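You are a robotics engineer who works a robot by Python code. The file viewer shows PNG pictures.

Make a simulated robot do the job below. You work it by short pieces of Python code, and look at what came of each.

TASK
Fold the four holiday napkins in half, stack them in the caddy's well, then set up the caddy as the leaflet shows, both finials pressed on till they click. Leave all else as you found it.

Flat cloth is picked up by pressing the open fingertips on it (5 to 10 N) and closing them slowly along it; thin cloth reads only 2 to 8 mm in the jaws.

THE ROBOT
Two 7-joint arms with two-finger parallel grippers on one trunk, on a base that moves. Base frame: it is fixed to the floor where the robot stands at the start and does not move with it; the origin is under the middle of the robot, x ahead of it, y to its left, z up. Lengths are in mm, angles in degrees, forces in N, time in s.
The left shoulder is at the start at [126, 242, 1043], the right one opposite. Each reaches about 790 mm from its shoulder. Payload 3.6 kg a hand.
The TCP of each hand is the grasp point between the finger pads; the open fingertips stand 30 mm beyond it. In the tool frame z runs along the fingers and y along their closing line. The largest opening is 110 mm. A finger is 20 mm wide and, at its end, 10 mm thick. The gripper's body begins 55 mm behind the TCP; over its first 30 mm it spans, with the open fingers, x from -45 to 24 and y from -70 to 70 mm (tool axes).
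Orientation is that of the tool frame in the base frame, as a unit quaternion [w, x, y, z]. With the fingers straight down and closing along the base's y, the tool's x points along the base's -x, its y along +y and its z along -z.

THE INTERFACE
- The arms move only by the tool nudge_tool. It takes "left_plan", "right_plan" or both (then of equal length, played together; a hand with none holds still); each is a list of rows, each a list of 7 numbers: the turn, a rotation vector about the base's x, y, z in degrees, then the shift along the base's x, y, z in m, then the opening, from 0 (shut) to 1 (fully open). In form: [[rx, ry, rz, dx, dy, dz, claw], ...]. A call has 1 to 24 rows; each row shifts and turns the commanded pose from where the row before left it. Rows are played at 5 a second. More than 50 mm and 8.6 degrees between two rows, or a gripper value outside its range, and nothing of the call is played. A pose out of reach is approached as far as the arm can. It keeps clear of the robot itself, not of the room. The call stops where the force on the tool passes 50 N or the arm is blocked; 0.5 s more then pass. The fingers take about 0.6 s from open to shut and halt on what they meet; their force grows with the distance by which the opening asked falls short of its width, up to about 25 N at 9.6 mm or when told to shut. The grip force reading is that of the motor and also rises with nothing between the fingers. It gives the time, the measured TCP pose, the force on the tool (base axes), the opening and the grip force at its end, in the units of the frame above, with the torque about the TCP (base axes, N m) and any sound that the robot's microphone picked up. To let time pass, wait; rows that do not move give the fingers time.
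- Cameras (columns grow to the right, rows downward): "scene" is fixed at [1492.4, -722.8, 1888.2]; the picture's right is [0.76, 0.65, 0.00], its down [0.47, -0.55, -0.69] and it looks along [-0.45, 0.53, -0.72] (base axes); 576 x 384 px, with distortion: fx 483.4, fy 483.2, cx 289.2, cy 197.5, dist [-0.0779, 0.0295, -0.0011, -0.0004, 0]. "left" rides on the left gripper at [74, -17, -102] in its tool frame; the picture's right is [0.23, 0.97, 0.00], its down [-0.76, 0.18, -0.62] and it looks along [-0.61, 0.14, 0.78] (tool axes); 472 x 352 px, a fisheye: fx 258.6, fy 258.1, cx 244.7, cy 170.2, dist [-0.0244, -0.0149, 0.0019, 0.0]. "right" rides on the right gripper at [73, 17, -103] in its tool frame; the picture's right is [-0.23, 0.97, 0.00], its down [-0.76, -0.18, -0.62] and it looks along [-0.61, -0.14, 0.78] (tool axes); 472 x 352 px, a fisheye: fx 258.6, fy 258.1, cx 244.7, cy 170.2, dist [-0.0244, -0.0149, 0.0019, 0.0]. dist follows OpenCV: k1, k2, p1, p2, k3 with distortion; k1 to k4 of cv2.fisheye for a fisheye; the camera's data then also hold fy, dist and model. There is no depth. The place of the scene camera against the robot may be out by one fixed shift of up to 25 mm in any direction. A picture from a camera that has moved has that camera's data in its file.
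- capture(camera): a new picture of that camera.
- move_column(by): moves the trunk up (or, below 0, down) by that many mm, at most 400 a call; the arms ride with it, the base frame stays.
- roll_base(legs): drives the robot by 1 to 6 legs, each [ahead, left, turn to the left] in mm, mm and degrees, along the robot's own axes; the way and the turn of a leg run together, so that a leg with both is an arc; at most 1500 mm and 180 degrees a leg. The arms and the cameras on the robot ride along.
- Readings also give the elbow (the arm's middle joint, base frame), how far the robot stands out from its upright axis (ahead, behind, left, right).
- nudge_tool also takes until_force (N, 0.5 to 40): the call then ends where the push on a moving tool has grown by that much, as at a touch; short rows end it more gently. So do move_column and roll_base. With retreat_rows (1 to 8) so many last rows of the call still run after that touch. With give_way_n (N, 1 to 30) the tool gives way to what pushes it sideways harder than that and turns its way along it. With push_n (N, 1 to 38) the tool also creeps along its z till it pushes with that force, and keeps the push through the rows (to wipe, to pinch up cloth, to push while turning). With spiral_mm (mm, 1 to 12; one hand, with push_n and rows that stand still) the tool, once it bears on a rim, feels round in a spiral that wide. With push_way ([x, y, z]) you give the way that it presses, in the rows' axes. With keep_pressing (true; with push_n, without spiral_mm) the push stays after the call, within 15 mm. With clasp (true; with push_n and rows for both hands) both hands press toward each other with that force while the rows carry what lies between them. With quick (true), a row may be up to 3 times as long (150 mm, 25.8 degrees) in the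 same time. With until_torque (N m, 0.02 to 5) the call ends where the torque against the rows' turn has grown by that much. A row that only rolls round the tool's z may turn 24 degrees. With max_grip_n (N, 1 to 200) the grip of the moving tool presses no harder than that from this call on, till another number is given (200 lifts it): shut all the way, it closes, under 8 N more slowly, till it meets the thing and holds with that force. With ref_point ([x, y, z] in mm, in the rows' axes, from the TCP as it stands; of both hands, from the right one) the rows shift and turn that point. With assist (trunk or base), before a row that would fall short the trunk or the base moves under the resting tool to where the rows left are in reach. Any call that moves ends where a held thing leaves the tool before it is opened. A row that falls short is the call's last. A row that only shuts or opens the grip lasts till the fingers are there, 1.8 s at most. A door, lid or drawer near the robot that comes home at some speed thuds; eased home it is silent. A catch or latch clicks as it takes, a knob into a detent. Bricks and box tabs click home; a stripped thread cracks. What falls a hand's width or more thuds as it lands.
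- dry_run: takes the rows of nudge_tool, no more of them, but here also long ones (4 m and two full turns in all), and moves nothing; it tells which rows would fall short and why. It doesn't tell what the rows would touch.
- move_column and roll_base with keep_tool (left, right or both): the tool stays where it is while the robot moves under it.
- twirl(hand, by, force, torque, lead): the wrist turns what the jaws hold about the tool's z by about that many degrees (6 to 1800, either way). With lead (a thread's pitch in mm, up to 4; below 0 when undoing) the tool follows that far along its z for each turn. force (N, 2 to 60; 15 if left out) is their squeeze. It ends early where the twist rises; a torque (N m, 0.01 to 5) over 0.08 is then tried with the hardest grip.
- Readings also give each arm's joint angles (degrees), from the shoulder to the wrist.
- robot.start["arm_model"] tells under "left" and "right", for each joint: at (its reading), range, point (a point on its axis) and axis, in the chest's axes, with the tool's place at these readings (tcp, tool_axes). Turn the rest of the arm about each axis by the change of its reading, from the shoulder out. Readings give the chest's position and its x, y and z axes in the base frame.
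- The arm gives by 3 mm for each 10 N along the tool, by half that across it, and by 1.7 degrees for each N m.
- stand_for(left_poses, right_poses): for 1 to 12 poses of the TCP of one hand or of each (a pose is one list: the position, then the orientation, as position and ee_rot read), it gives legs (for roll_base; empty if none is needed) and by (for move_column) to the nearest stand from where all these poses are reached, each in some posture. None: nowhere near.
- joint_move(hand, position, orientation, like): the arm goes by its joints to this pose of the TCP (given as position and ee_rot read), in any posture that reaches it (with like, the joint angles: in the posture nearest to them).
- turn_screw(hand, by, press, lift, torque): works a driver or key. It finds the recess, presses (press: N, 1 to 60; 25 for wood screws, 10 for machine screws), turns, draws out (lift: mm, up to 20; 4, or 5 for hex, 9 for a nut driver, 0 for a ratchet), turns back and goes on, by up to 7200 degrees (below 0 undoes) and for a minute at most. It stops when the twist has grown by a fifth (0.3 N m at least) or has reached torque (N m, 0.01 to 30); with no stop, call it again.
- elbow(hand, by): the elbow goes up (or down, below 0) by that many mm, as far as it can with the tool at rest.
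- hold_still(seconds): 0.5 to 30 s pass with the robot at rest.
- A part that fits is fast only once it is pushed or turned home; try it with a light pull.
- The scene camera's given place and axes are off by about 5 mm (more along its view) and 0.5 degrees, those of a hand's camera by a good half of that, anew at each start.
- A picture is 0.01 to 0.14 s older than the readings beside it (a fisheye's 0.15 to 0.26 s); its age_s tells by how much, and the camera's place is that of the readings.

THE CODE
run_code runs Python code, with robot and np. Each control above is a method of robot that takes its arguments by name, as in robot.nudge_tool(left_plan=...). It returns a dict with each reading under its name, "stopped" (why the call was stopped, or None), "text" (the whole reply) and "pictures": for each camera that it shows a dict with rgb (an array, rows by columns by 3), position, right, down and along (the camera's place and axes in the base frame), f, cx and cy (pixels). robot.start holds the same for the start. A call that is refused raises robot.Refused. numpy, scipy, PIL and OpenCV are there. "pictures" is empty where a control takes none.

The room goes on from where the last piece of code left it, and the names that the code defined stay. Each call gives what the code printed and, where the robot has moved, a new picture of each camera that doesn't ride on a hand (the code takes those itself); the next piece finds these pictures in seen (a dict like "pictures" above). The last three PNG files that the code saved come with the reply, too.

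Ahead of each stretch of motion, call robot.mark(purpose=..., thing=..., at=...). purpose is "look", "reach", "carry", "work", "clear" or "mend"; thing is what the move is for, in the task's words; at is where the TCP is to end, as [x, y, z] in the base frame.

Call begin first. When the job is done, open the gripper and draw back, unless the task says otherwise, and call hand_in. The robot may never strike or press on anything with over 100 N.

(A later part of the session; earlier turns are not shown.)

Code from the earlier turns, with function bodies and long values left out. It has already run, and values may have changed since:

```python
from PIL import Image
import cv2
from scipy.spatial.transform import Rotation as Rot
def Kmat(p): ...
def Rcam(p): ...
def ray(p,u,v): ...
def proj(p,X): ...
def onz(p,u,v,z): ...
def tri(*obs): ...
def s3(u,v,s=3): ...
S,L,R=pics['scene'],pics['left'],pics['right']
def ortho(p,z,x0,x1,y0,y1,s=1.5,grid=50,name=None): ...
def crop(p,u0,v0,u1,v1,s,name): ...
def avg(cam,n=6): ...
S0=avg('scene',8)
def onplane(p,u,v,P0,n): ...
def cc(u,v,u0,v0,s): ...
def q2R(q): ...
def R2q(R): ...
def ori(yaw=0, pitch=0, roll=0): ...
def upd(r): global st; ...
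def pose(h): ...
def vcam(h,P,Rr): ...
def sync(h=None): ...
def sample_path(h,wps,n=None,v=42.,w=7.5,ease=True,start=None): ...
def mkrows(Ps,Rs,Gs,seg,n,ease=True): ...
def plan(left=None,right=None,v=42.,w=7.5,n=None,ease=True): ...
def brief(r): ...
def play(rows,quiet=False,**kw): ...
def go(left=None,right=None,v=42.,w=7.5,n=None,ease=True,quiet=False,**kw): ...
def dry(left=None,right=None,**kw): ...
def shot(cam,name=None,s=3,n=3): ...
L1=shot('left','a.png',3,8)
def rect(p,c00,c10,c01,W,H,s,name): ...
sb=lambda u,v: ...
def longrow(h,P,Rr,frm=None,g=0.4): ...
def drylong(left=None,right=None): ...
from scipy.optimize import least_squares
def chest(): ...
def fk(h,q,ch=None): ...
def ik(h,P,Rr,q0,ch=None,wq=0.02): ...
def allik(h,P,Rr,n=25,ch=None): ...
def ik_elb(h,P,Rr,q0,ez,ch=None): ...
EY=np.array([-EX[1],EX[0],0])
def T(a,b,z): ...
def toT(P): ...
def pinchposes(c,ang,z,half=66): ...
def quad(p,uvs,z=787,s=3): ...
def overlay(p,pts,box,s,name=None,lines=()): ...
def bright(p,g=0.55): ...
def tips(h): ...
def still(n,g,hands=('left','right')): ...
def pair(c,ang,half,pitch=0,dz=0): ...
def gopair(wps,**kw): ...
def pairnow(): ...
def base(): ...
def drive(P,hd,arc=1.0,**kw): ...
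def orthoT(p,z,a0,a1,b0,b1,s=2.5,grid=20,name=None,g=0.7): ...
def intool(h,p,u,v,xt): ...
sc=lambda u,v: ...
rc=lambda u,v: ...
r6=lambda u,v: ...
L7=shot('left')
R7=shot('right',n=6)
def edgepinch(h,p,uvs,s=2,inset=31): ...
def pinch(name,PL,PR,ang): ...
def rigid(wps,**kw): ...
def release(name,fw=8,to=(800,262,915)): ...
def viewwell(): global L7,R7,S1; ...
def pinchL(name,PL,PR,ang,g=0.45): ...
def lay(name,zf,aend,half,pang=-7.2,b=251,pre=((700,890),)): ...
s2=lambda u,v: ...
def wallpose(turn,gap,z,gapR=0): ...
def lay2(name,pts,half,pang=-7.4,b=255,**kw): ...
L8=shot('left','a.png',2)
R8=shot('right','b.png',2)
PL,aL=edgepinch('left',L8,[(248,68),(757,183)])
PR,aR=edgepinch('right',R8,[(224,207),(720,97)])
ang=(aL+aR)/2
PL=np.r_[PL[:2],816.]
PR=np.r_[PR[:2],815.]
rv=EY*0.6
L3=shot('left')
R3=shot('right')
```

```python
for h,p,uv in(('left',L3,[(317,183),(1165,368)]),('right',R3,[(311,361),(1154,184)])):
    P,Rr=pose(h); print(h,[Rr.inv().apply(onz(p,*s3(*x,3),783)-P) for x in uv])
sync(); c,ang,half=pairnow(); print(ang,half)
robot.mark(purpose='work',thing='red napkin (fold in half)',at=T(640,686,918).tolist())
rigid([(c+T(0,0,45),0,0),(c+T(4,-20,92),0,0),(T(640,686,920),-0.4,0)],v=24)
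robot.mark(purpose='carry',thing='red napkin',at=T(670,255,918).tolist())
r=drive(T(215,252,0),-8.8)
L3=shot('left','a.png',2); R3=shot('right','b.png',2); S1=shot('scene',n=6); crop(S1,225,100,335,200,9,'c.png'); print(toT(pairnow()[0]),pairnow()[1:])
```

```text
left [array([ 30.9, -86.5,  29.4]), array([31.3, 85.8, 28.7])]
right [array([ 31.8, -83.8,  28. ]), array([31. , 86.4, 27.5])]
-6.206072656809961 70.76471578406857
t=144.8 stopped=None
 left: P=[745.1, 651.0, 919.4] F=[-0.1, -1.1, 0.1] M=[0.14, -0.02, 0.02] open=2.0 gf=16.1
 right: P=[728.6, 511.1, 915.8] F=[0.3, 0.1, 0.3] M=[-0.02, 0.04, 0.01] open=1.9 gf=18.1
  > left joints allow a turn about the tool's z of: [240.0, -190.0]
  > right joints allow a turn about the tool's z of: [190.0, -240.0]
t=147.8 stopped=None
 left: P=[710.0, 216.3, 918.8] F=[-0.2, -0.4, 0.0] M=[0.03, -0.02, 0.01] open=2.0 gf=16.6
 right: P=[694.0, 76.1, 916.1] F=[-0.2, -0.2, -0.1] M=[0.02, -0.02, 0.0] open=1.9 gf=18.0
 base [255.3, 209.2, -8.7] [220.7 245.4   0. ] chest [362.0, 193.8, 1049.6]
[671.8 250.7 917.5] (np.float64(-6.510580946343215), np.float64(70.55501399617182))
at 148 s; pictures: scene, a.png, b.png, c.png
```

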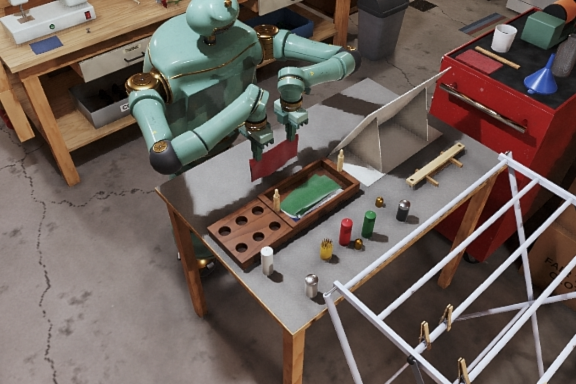

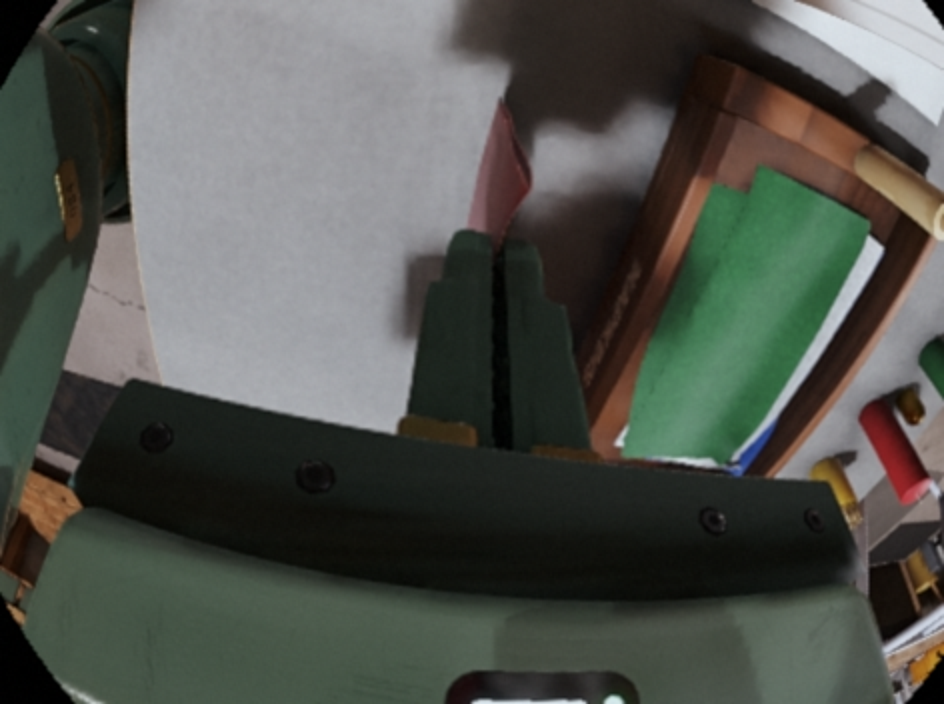

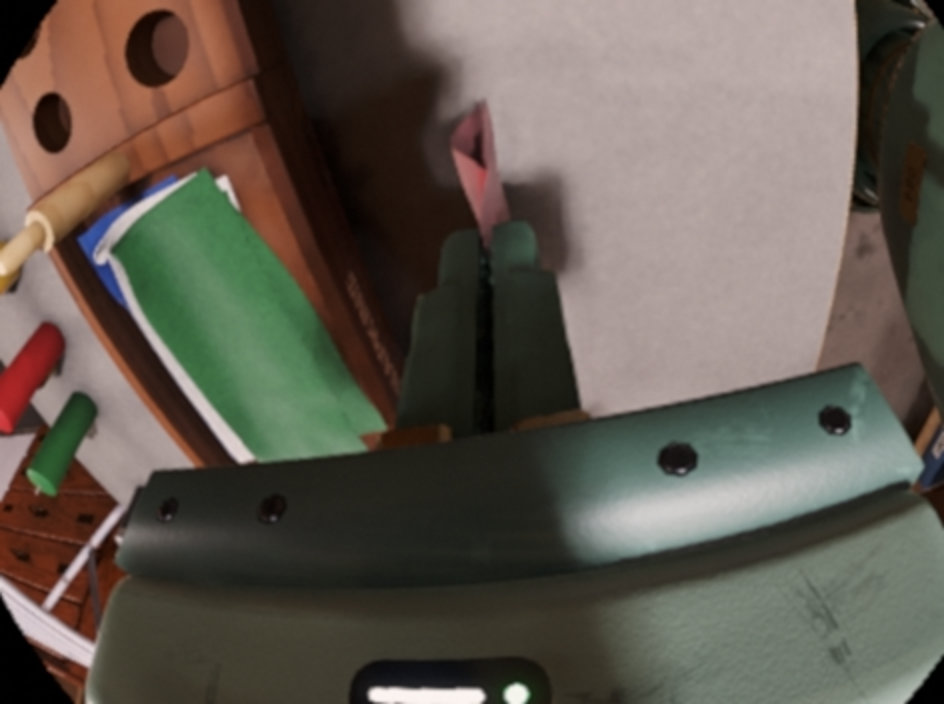

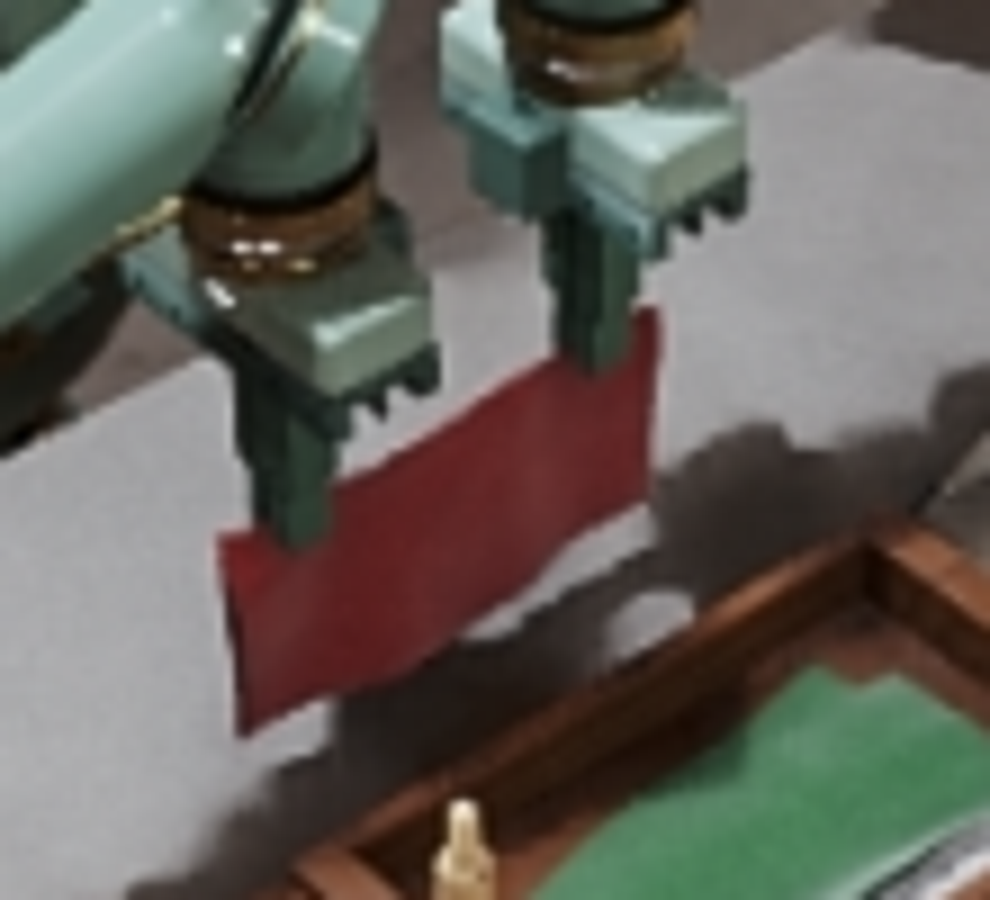

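```python
sync()
lay2('red napkin',[(715,900),(755,886)],70.4,pang=-6.8,b=253,v=20,quiet=True)
lay2('red napkin',[(800,885),(830,880),(855,862),(874,845)],70.4,pang=-6.8,b=253,v=14,until_force=5)
L5=shot('left','a.png',2); R5=shot('right','b.png',2); S1=shot('scene'); crop(S1,240,120,380,240,8,'c.png')
```

```text
t=156.1 stopped=None
 left: P=[910.6, 188.6, 845.9] F=[0.0, -0.8, -0.4] M=[0.09, 0.02, 0.0] open=2.0 gf=16.3
 right: P=[893.6, 48.3, 844.4] F=[-0.2, 0.1, 0.1] M=[-0.01, 0.0, 0.0] open=1.9 gf=18.2
  > left joints allow a turn about the tool's z of: [180.0, -180.0]
  > right joints allow a turn about the tool's z of: [180.0, -180.0]
at 156 s; pictures: scene, a.png, b.png, c.png
```

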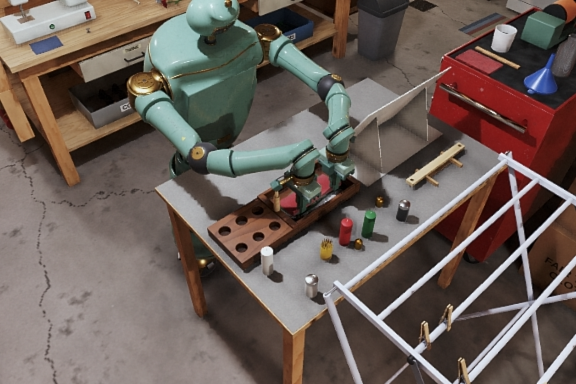

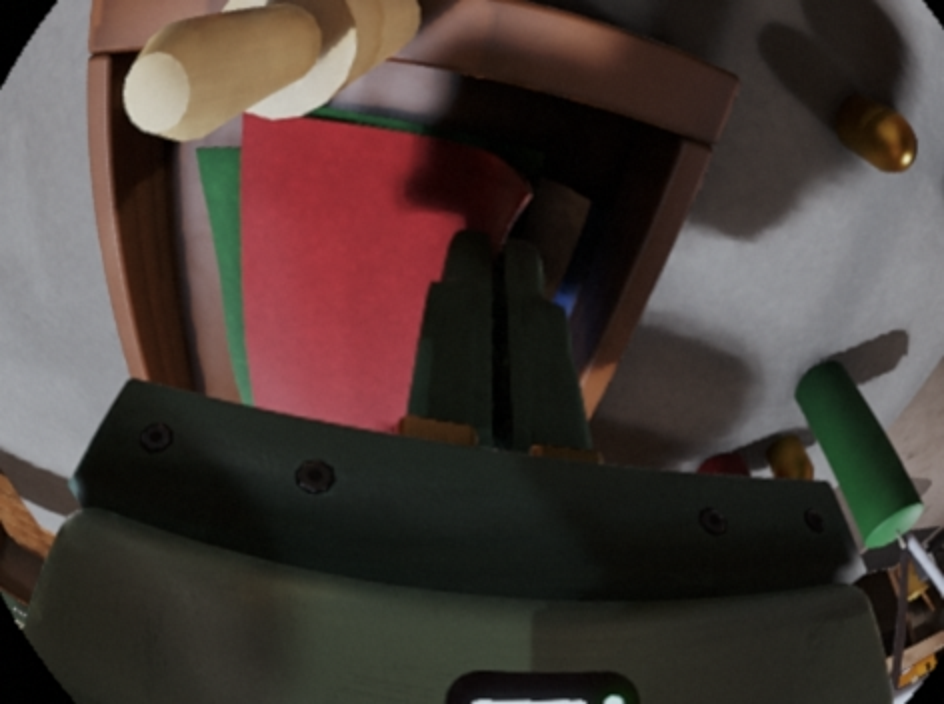

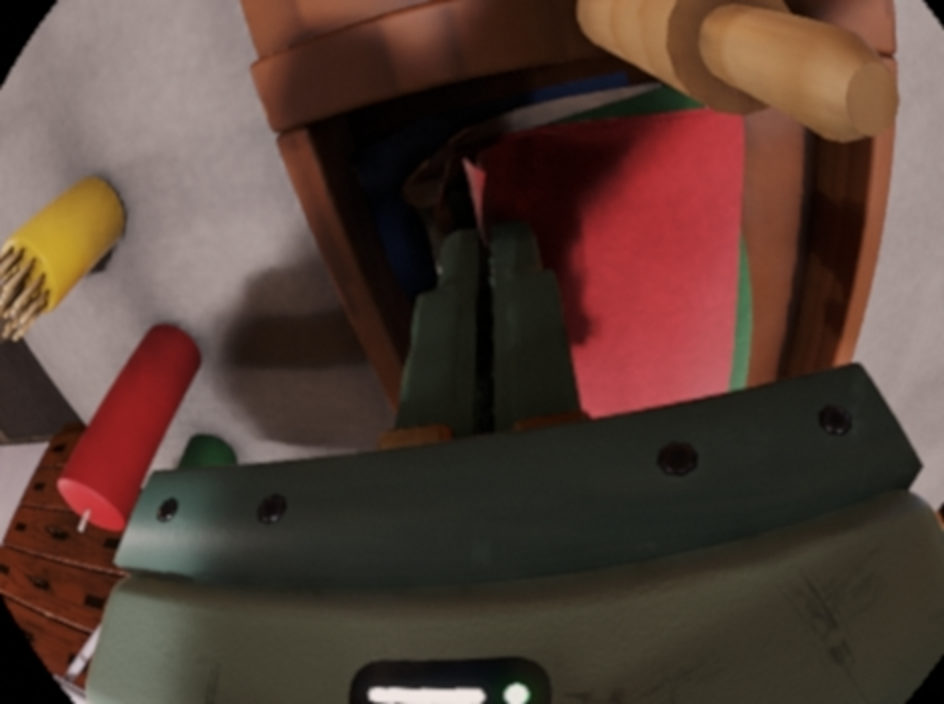

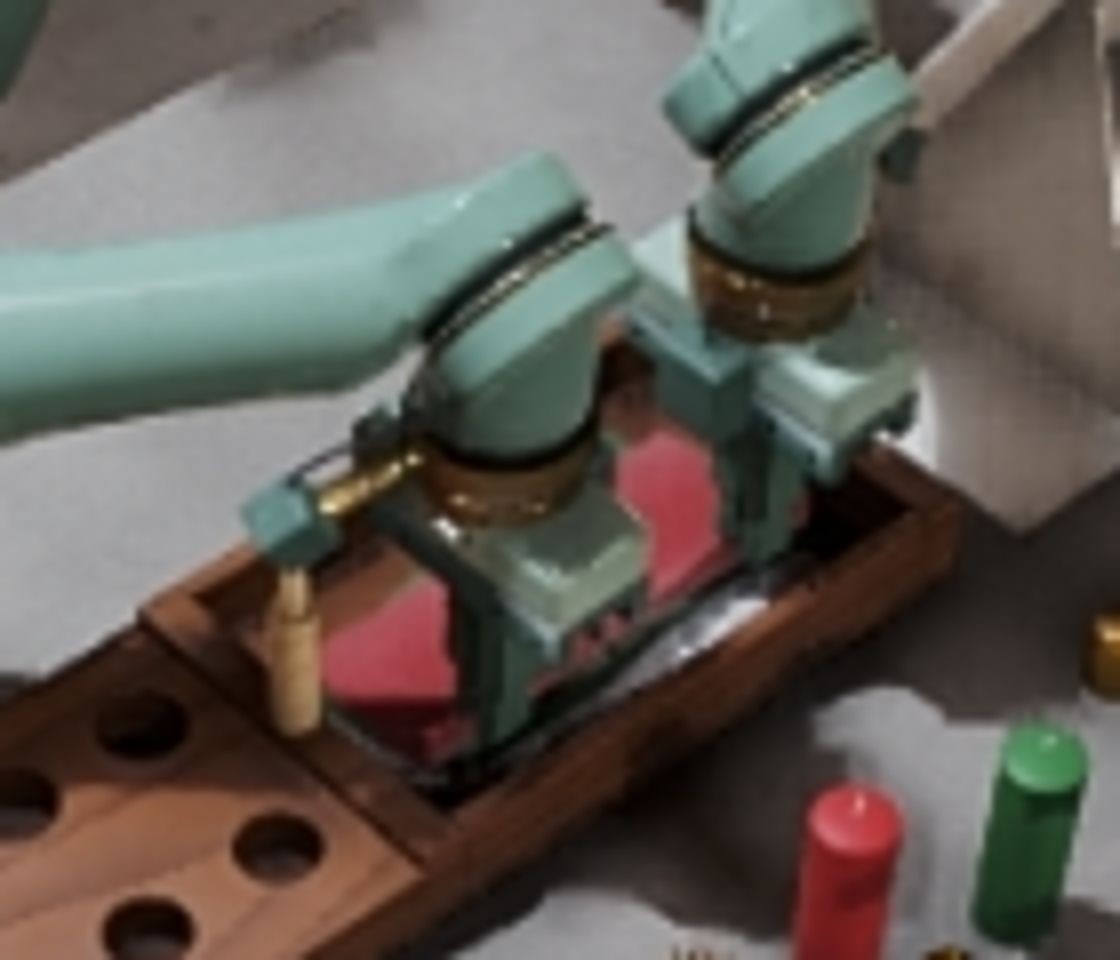

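```python
release('red napkin',fw=8,to=(815,256,915)); viewwell()
```

```text
t=159.3 stopped=None
 left: P=[854.7, 198.4, 914.2] F=[0.0, -0.8, 0.2] M=[0.09, 0.01, 0.0] open=44.9 gf=0.2
 right: P=[833.3, 60.1, 914.8] F=[-0.1, 0.0, 0.2] M=[0.0, -0.01, 0.0] open=44.2 gf=0.1
  > left joints allow a turn about the tool's z of: [210.0, -190.0]
  > right joints allow a turn about the tool's z of: [190.0, -210.0]
at 159 s; pictures: scene, a.png, b.png, c.png
```

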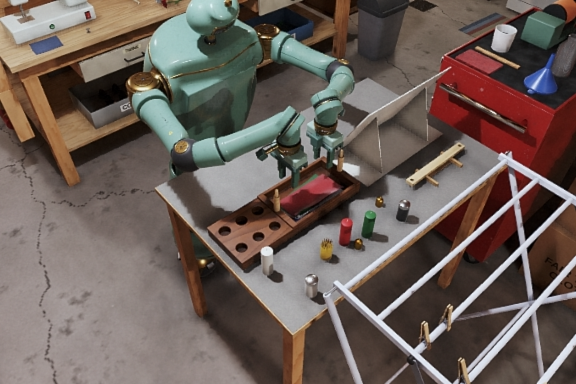

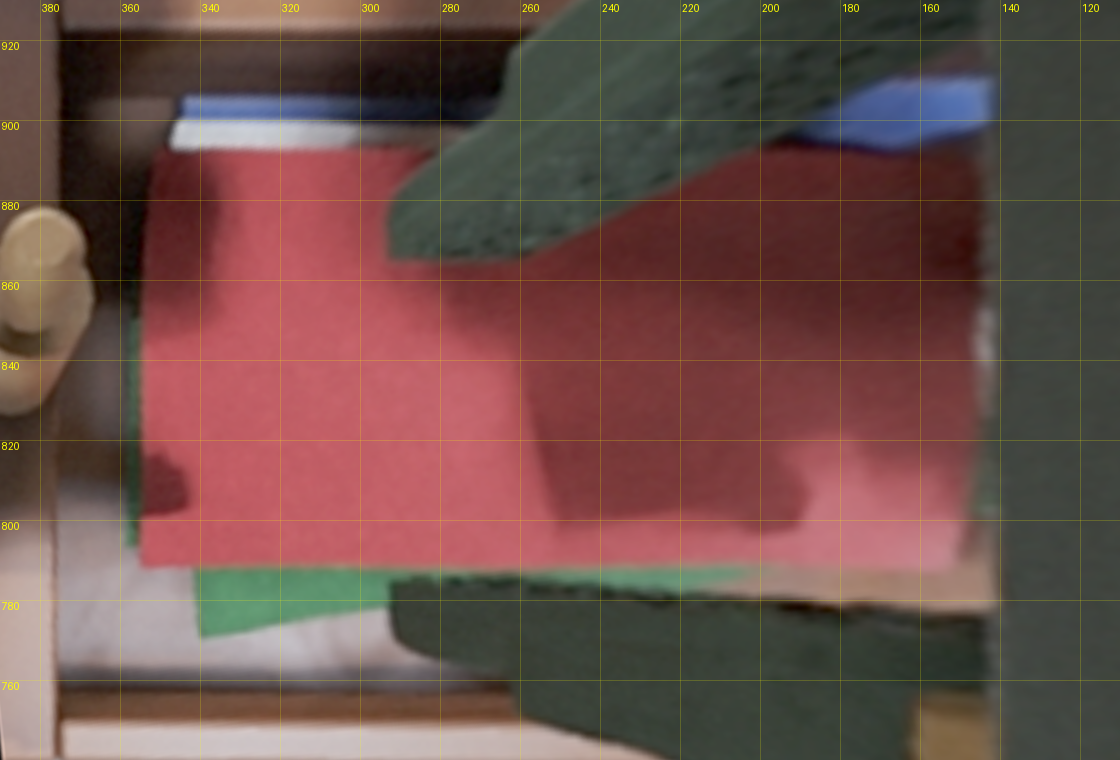

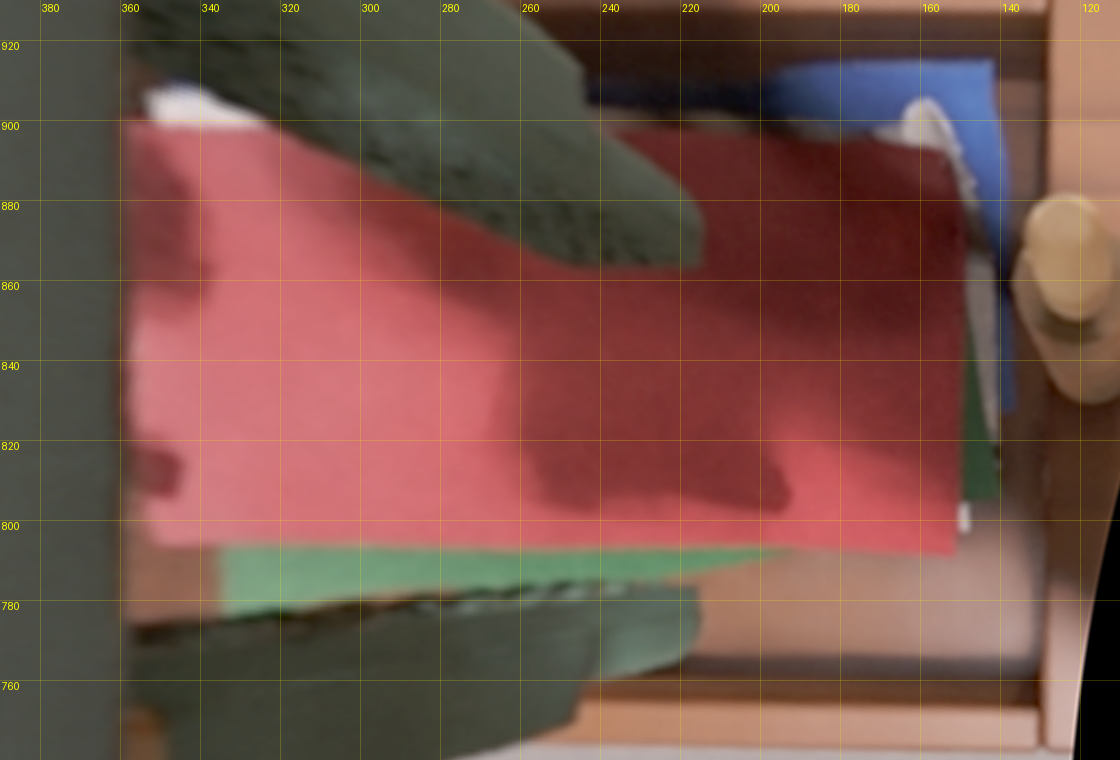

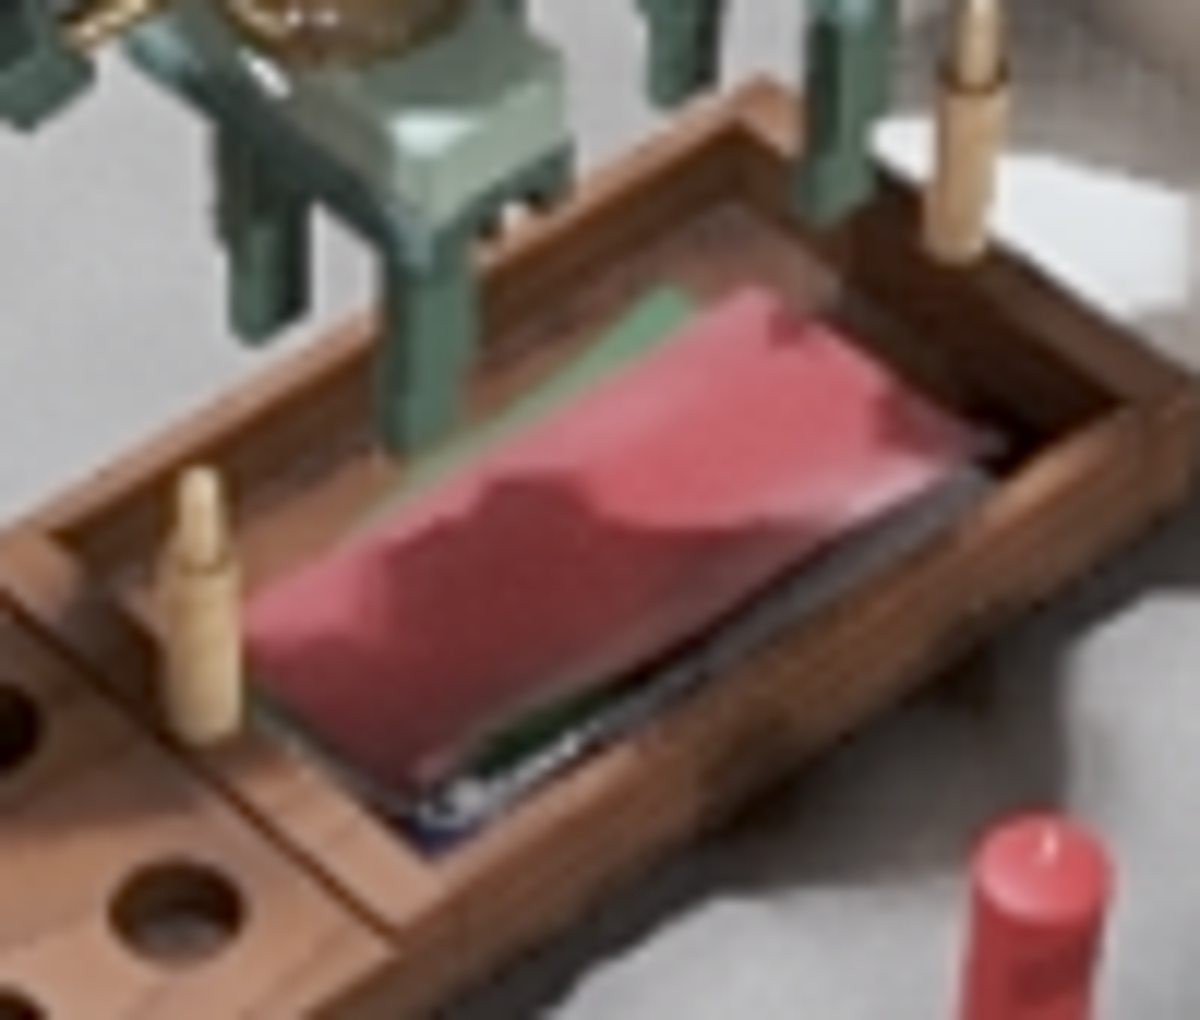

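```python
def ring(c,rx,ry=None,n=48):
    t=np.linspace(0,2*np.pi,n); return np.array(c,float)+np.stack([rx*np.cos(t),(ry or rx)*np.sin(t),0*t],1)
lines=[ring([24,0,782],130,170),ring([0,0,700],115,135),ring([50,0,870],145,200),ring([0,0,550],165,165),ring([0,0,200],250,250),ring([0,0,60],300,300)]
overlay(S0,[],(40,40,220,300),5,'a.png',lines)
B=np.array([285.2,646.9,0]); Q=Rot.from_euler('z',-8.9,degrees=True)
overlay(bright(L8),[],(0,0,200,260),4,'b.png',[B+Q.apply(l) for l in lines[:3]])
Image.fromarray(np.hstack([cv2.resize(bright(L7,.7)['rgb'],None,fx=2,fy=2,interpolation=cv2.INTER_CUBIC),cv2.resize(bright(R7,.7)['rgb'],None,fx=2,fy=2,interpolation=cv2.INTER_CUBIC)])).save('c.png')
```

```text
at 159 s; pictures: a.png, b.png, c.png
```

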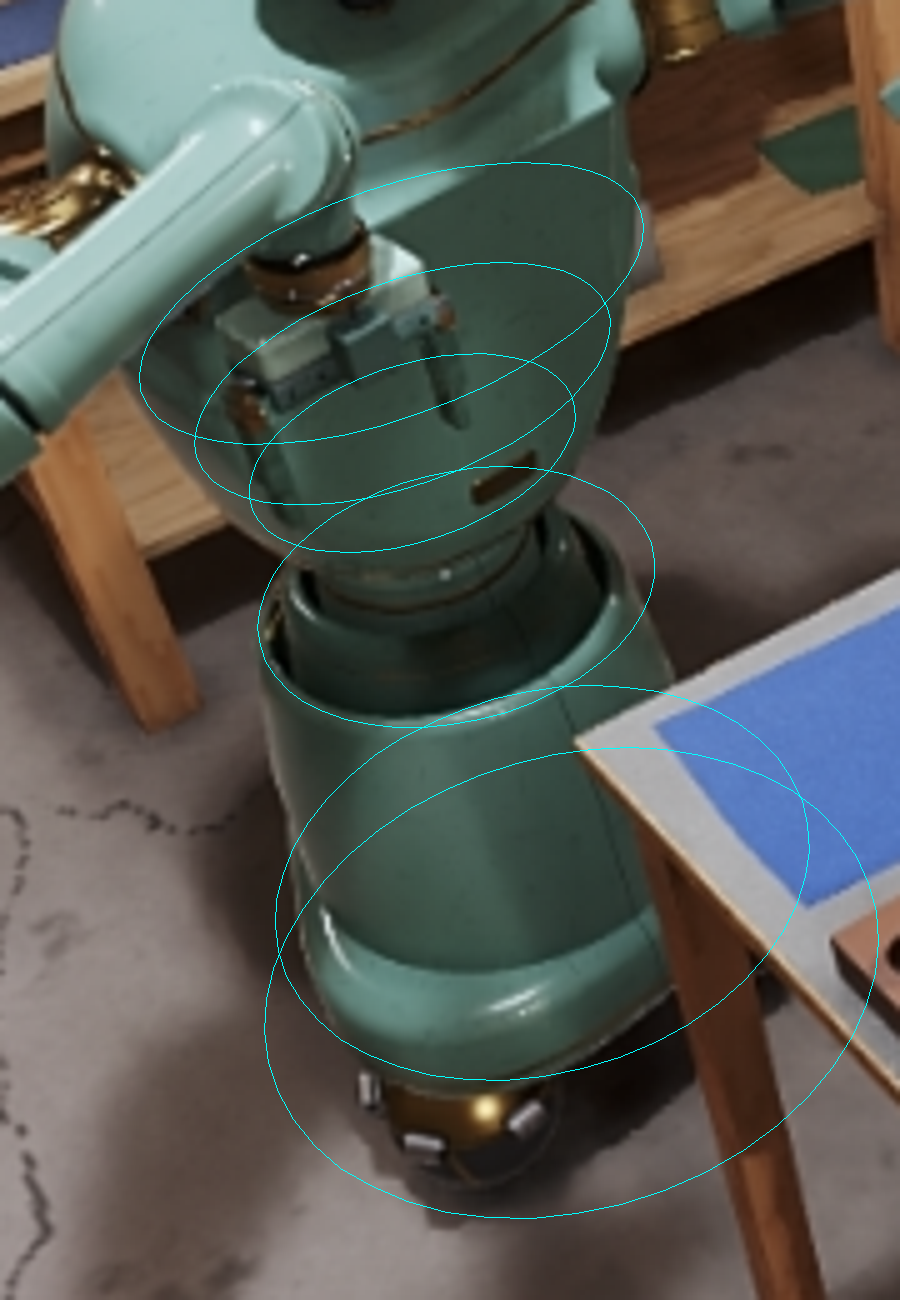

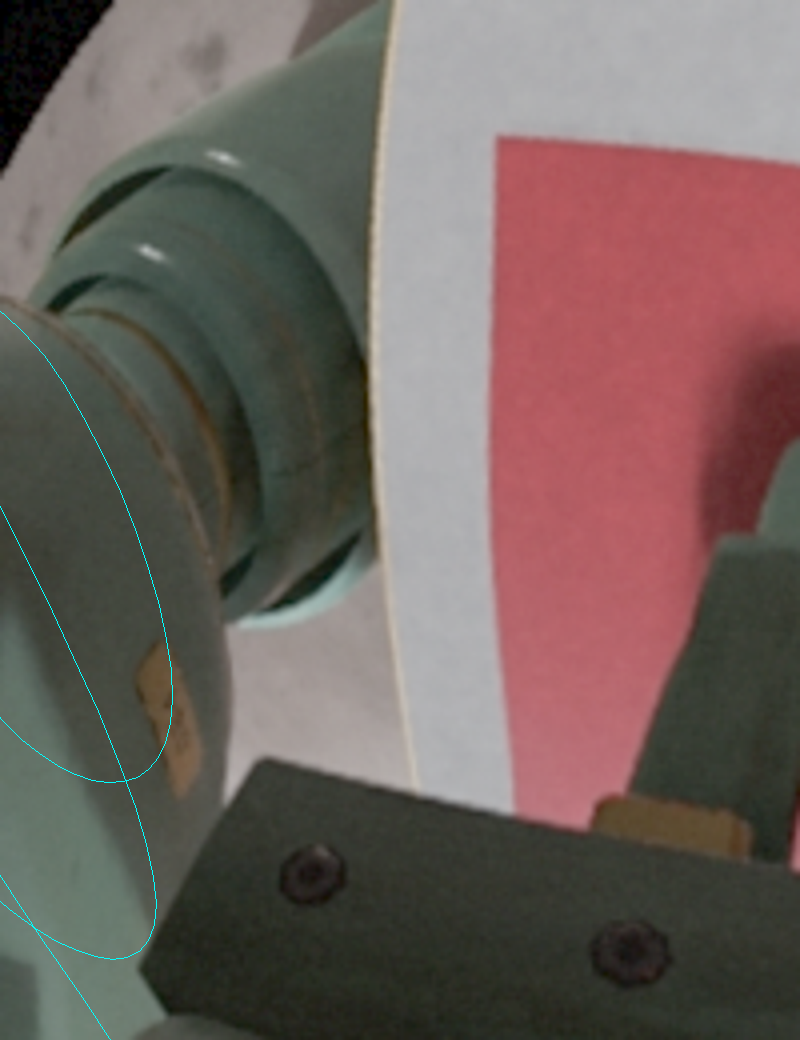

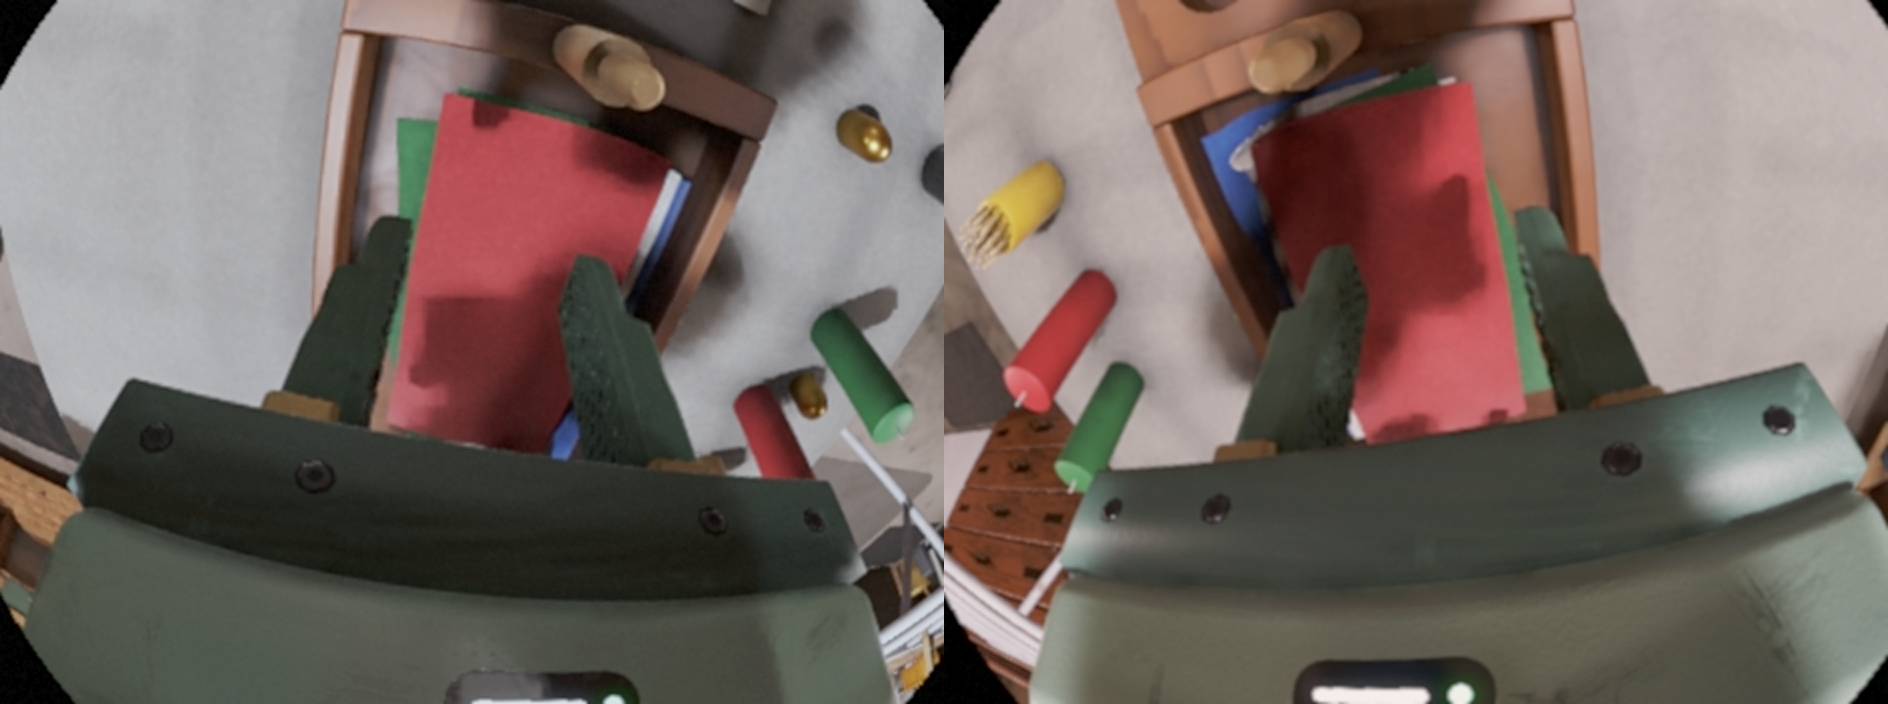

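```python
known=[(s3(513,553),np.r_[476.6,-123.8,783]),(s3(603,663),np.r_[670.7,-167.9,783]),(s3(665,482),np.r_[516.3,75.7,783]),(s3(761,579),np.r_[711,33,783]),
 (s3(694,463),T(499,191.5,783)),(s3(799,554),T(700.5,189,783)),(s3(826,394),T(496,396.5,783)),(s3(934,476),T(697,395,783)),
 (s3(1000,304),T(506,686,783)),(s3(1099,250),T(501,888,783)),(sb(1317,347),T(920,399,825)),(sb(1025,132),T(750,399,825)),(sb(1172,82),T(835,389,910)),(sb(647,398),T(838,116,910))]
def adj(p,x):
    q=dict(p); q['position']=np.array(S['position'])+x[:3]; Rm=Rot.from_rotvec(x[3:6],degrees=True).apply(Rcam(S)); q['right'],q['down'],q['along']=Rm; return q
sol=least_squares(lambda x: np.r_[np.concatenate([proj(adj(S0,x),X)-uv for uv,X in known]),x[:3]/20,x[3:]/0.5],np.zeros(6)); SX=sol.x; print(SX,np.abs(sol.fun[:-6]).max())
def scene(n=8): return adj(avg('scene',n),SX)
S3=scene(10)
crop(S3,250,180,480,310,7,'a.png')
orthoT(S3,782,880,1150,-120,900,1.7,grid=50,name='b.png',g=0.9)
print('red fold corners',toT(tri((L7,*s3(671,169,2)),(R7,*s3(1366-944,445,2)))[0]),toT(tri((L7,*s3(446,95,2)),(R7,*s3(1526-944,415,2)))[0]),toT(tri((S3,*cc(395,795,260,150,12)),(R7,*s3(1251-944,141,2)))[0]))
```

```text
[ 22.2 -11.8  17.    0.   -0.   -0.1] 1.460784476842548
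red fold corners [893.7 348.9 806.4] [791.6 354.1 798.6] [882.3 147.  817.2]
at 159 s; pictures: a.png, b.png
```

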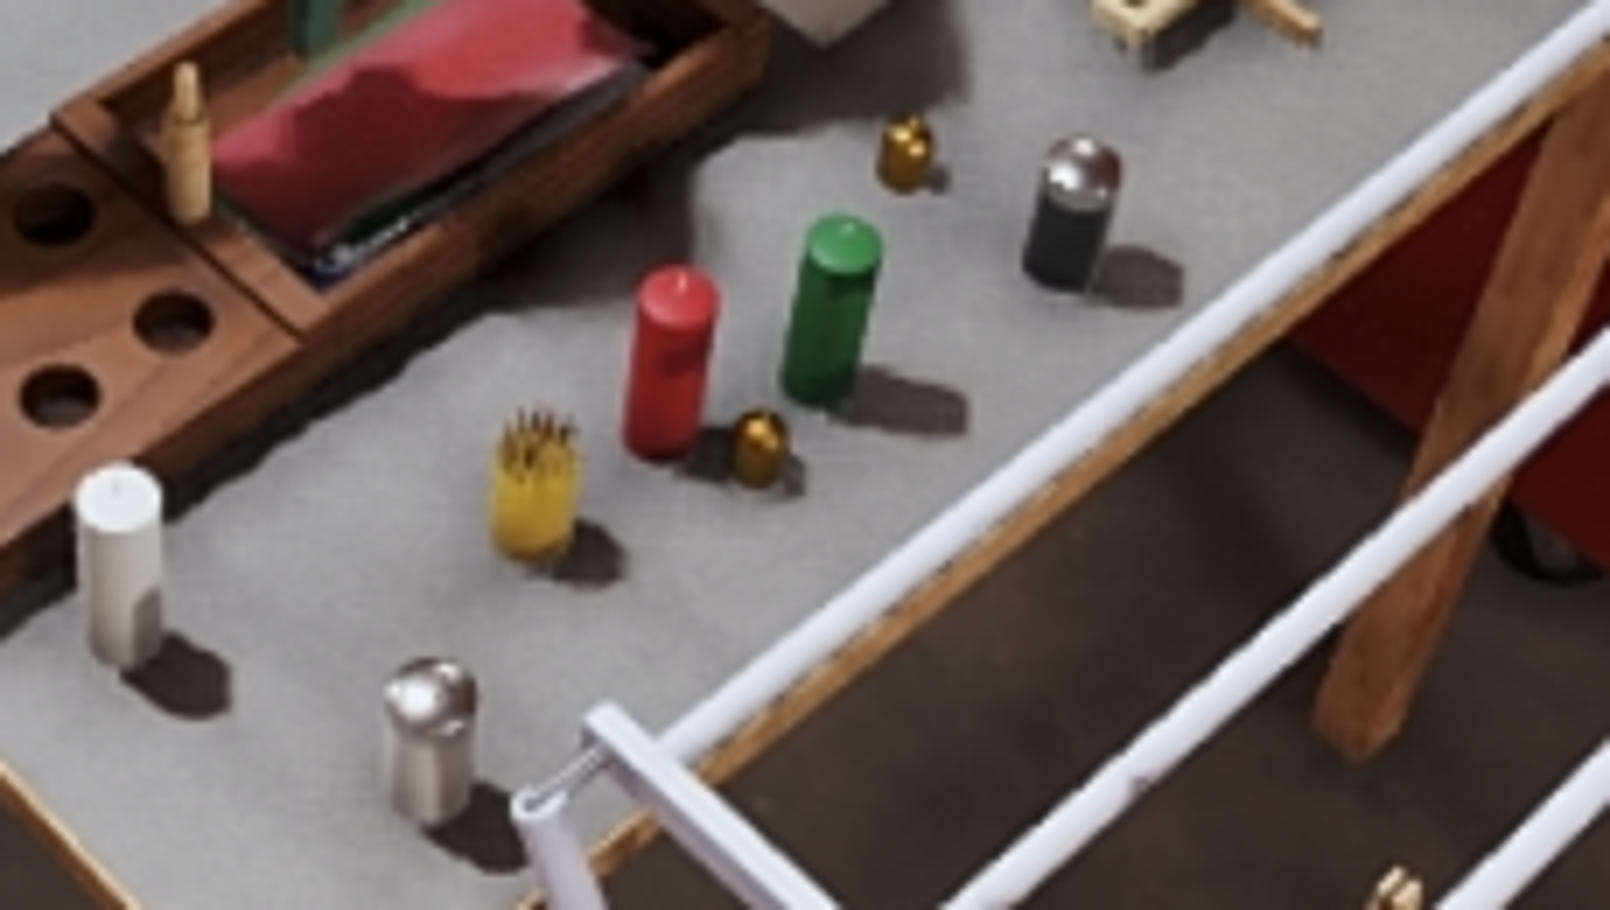

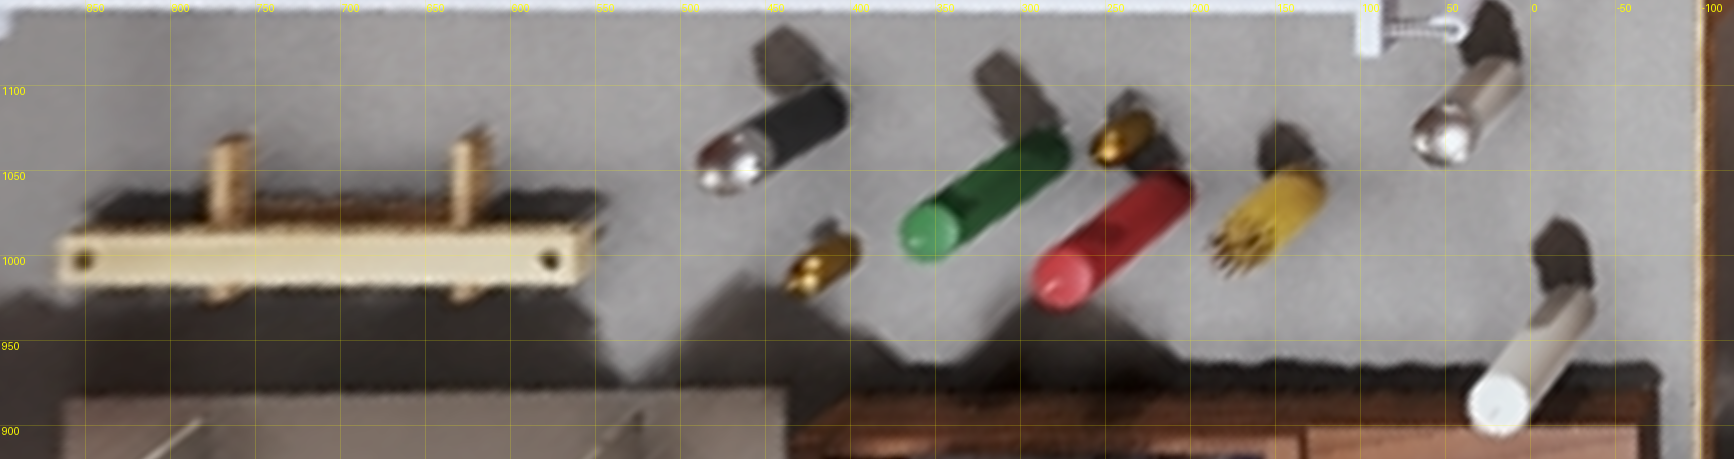

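```python
for nm,uv in dict(legtop=(978,885),corner=(1008,848),rail_l=(1505,466),rail_r=(1030,868)).items():
    print(nm,[toT(onz(S3,*s3(*uv),z)).round().tolist() for z in(700,800,850,900,1000)])
lines=[[onz(S3,*s3(*uv),z) for z in np.linspace(600,1100,11)] for uv in[(978,885),(1008,848),(1505,466)]]
pts=[l[i] for l in lines for i in(4,6,8)]
overlay(bright(L7),pts,(352,150,472,330),6,'a.png',lines)
overlay(bright(L1),pts,(0,80,140,220),6,'b.png',lines)
crop(S3,300,240,420,384,6,'c.png')
```

```text
legtop [[1099.0, 85.0, 700.0], [1141.0, 37.0, 800.0], [1162.0, 13.0, 850.0], [1183.0, -11.0, 900.0], [1226.0, -60.0, 1000.0]]
corner [[1087.0, 138.0, 700.0], [1130.0, 85.0, 800.0], [1152.0, 59.0, 850.0], [1174.0, 32.0, 900.0], [1217.0, -20.0, 1000.0]]
rail_l [[1094.0, 1027.0, 700.0], [1137.0, 900.0, 800.0], [1158.0, 837.0, 850.0], [1180.0, 774.0, 900.0], [1222.0, 647.0, 1000.0]]
rail_r [[1118.0, 137.0, 700.0], [1159.0, 85.0, 800.0], [1179.0, 58.0, 850.0], [1199.0, 32.0, 900.0], [1240.0, -21.0, 1000.0]]
at 159 s; pictures: a.png, b.png, c.png
```

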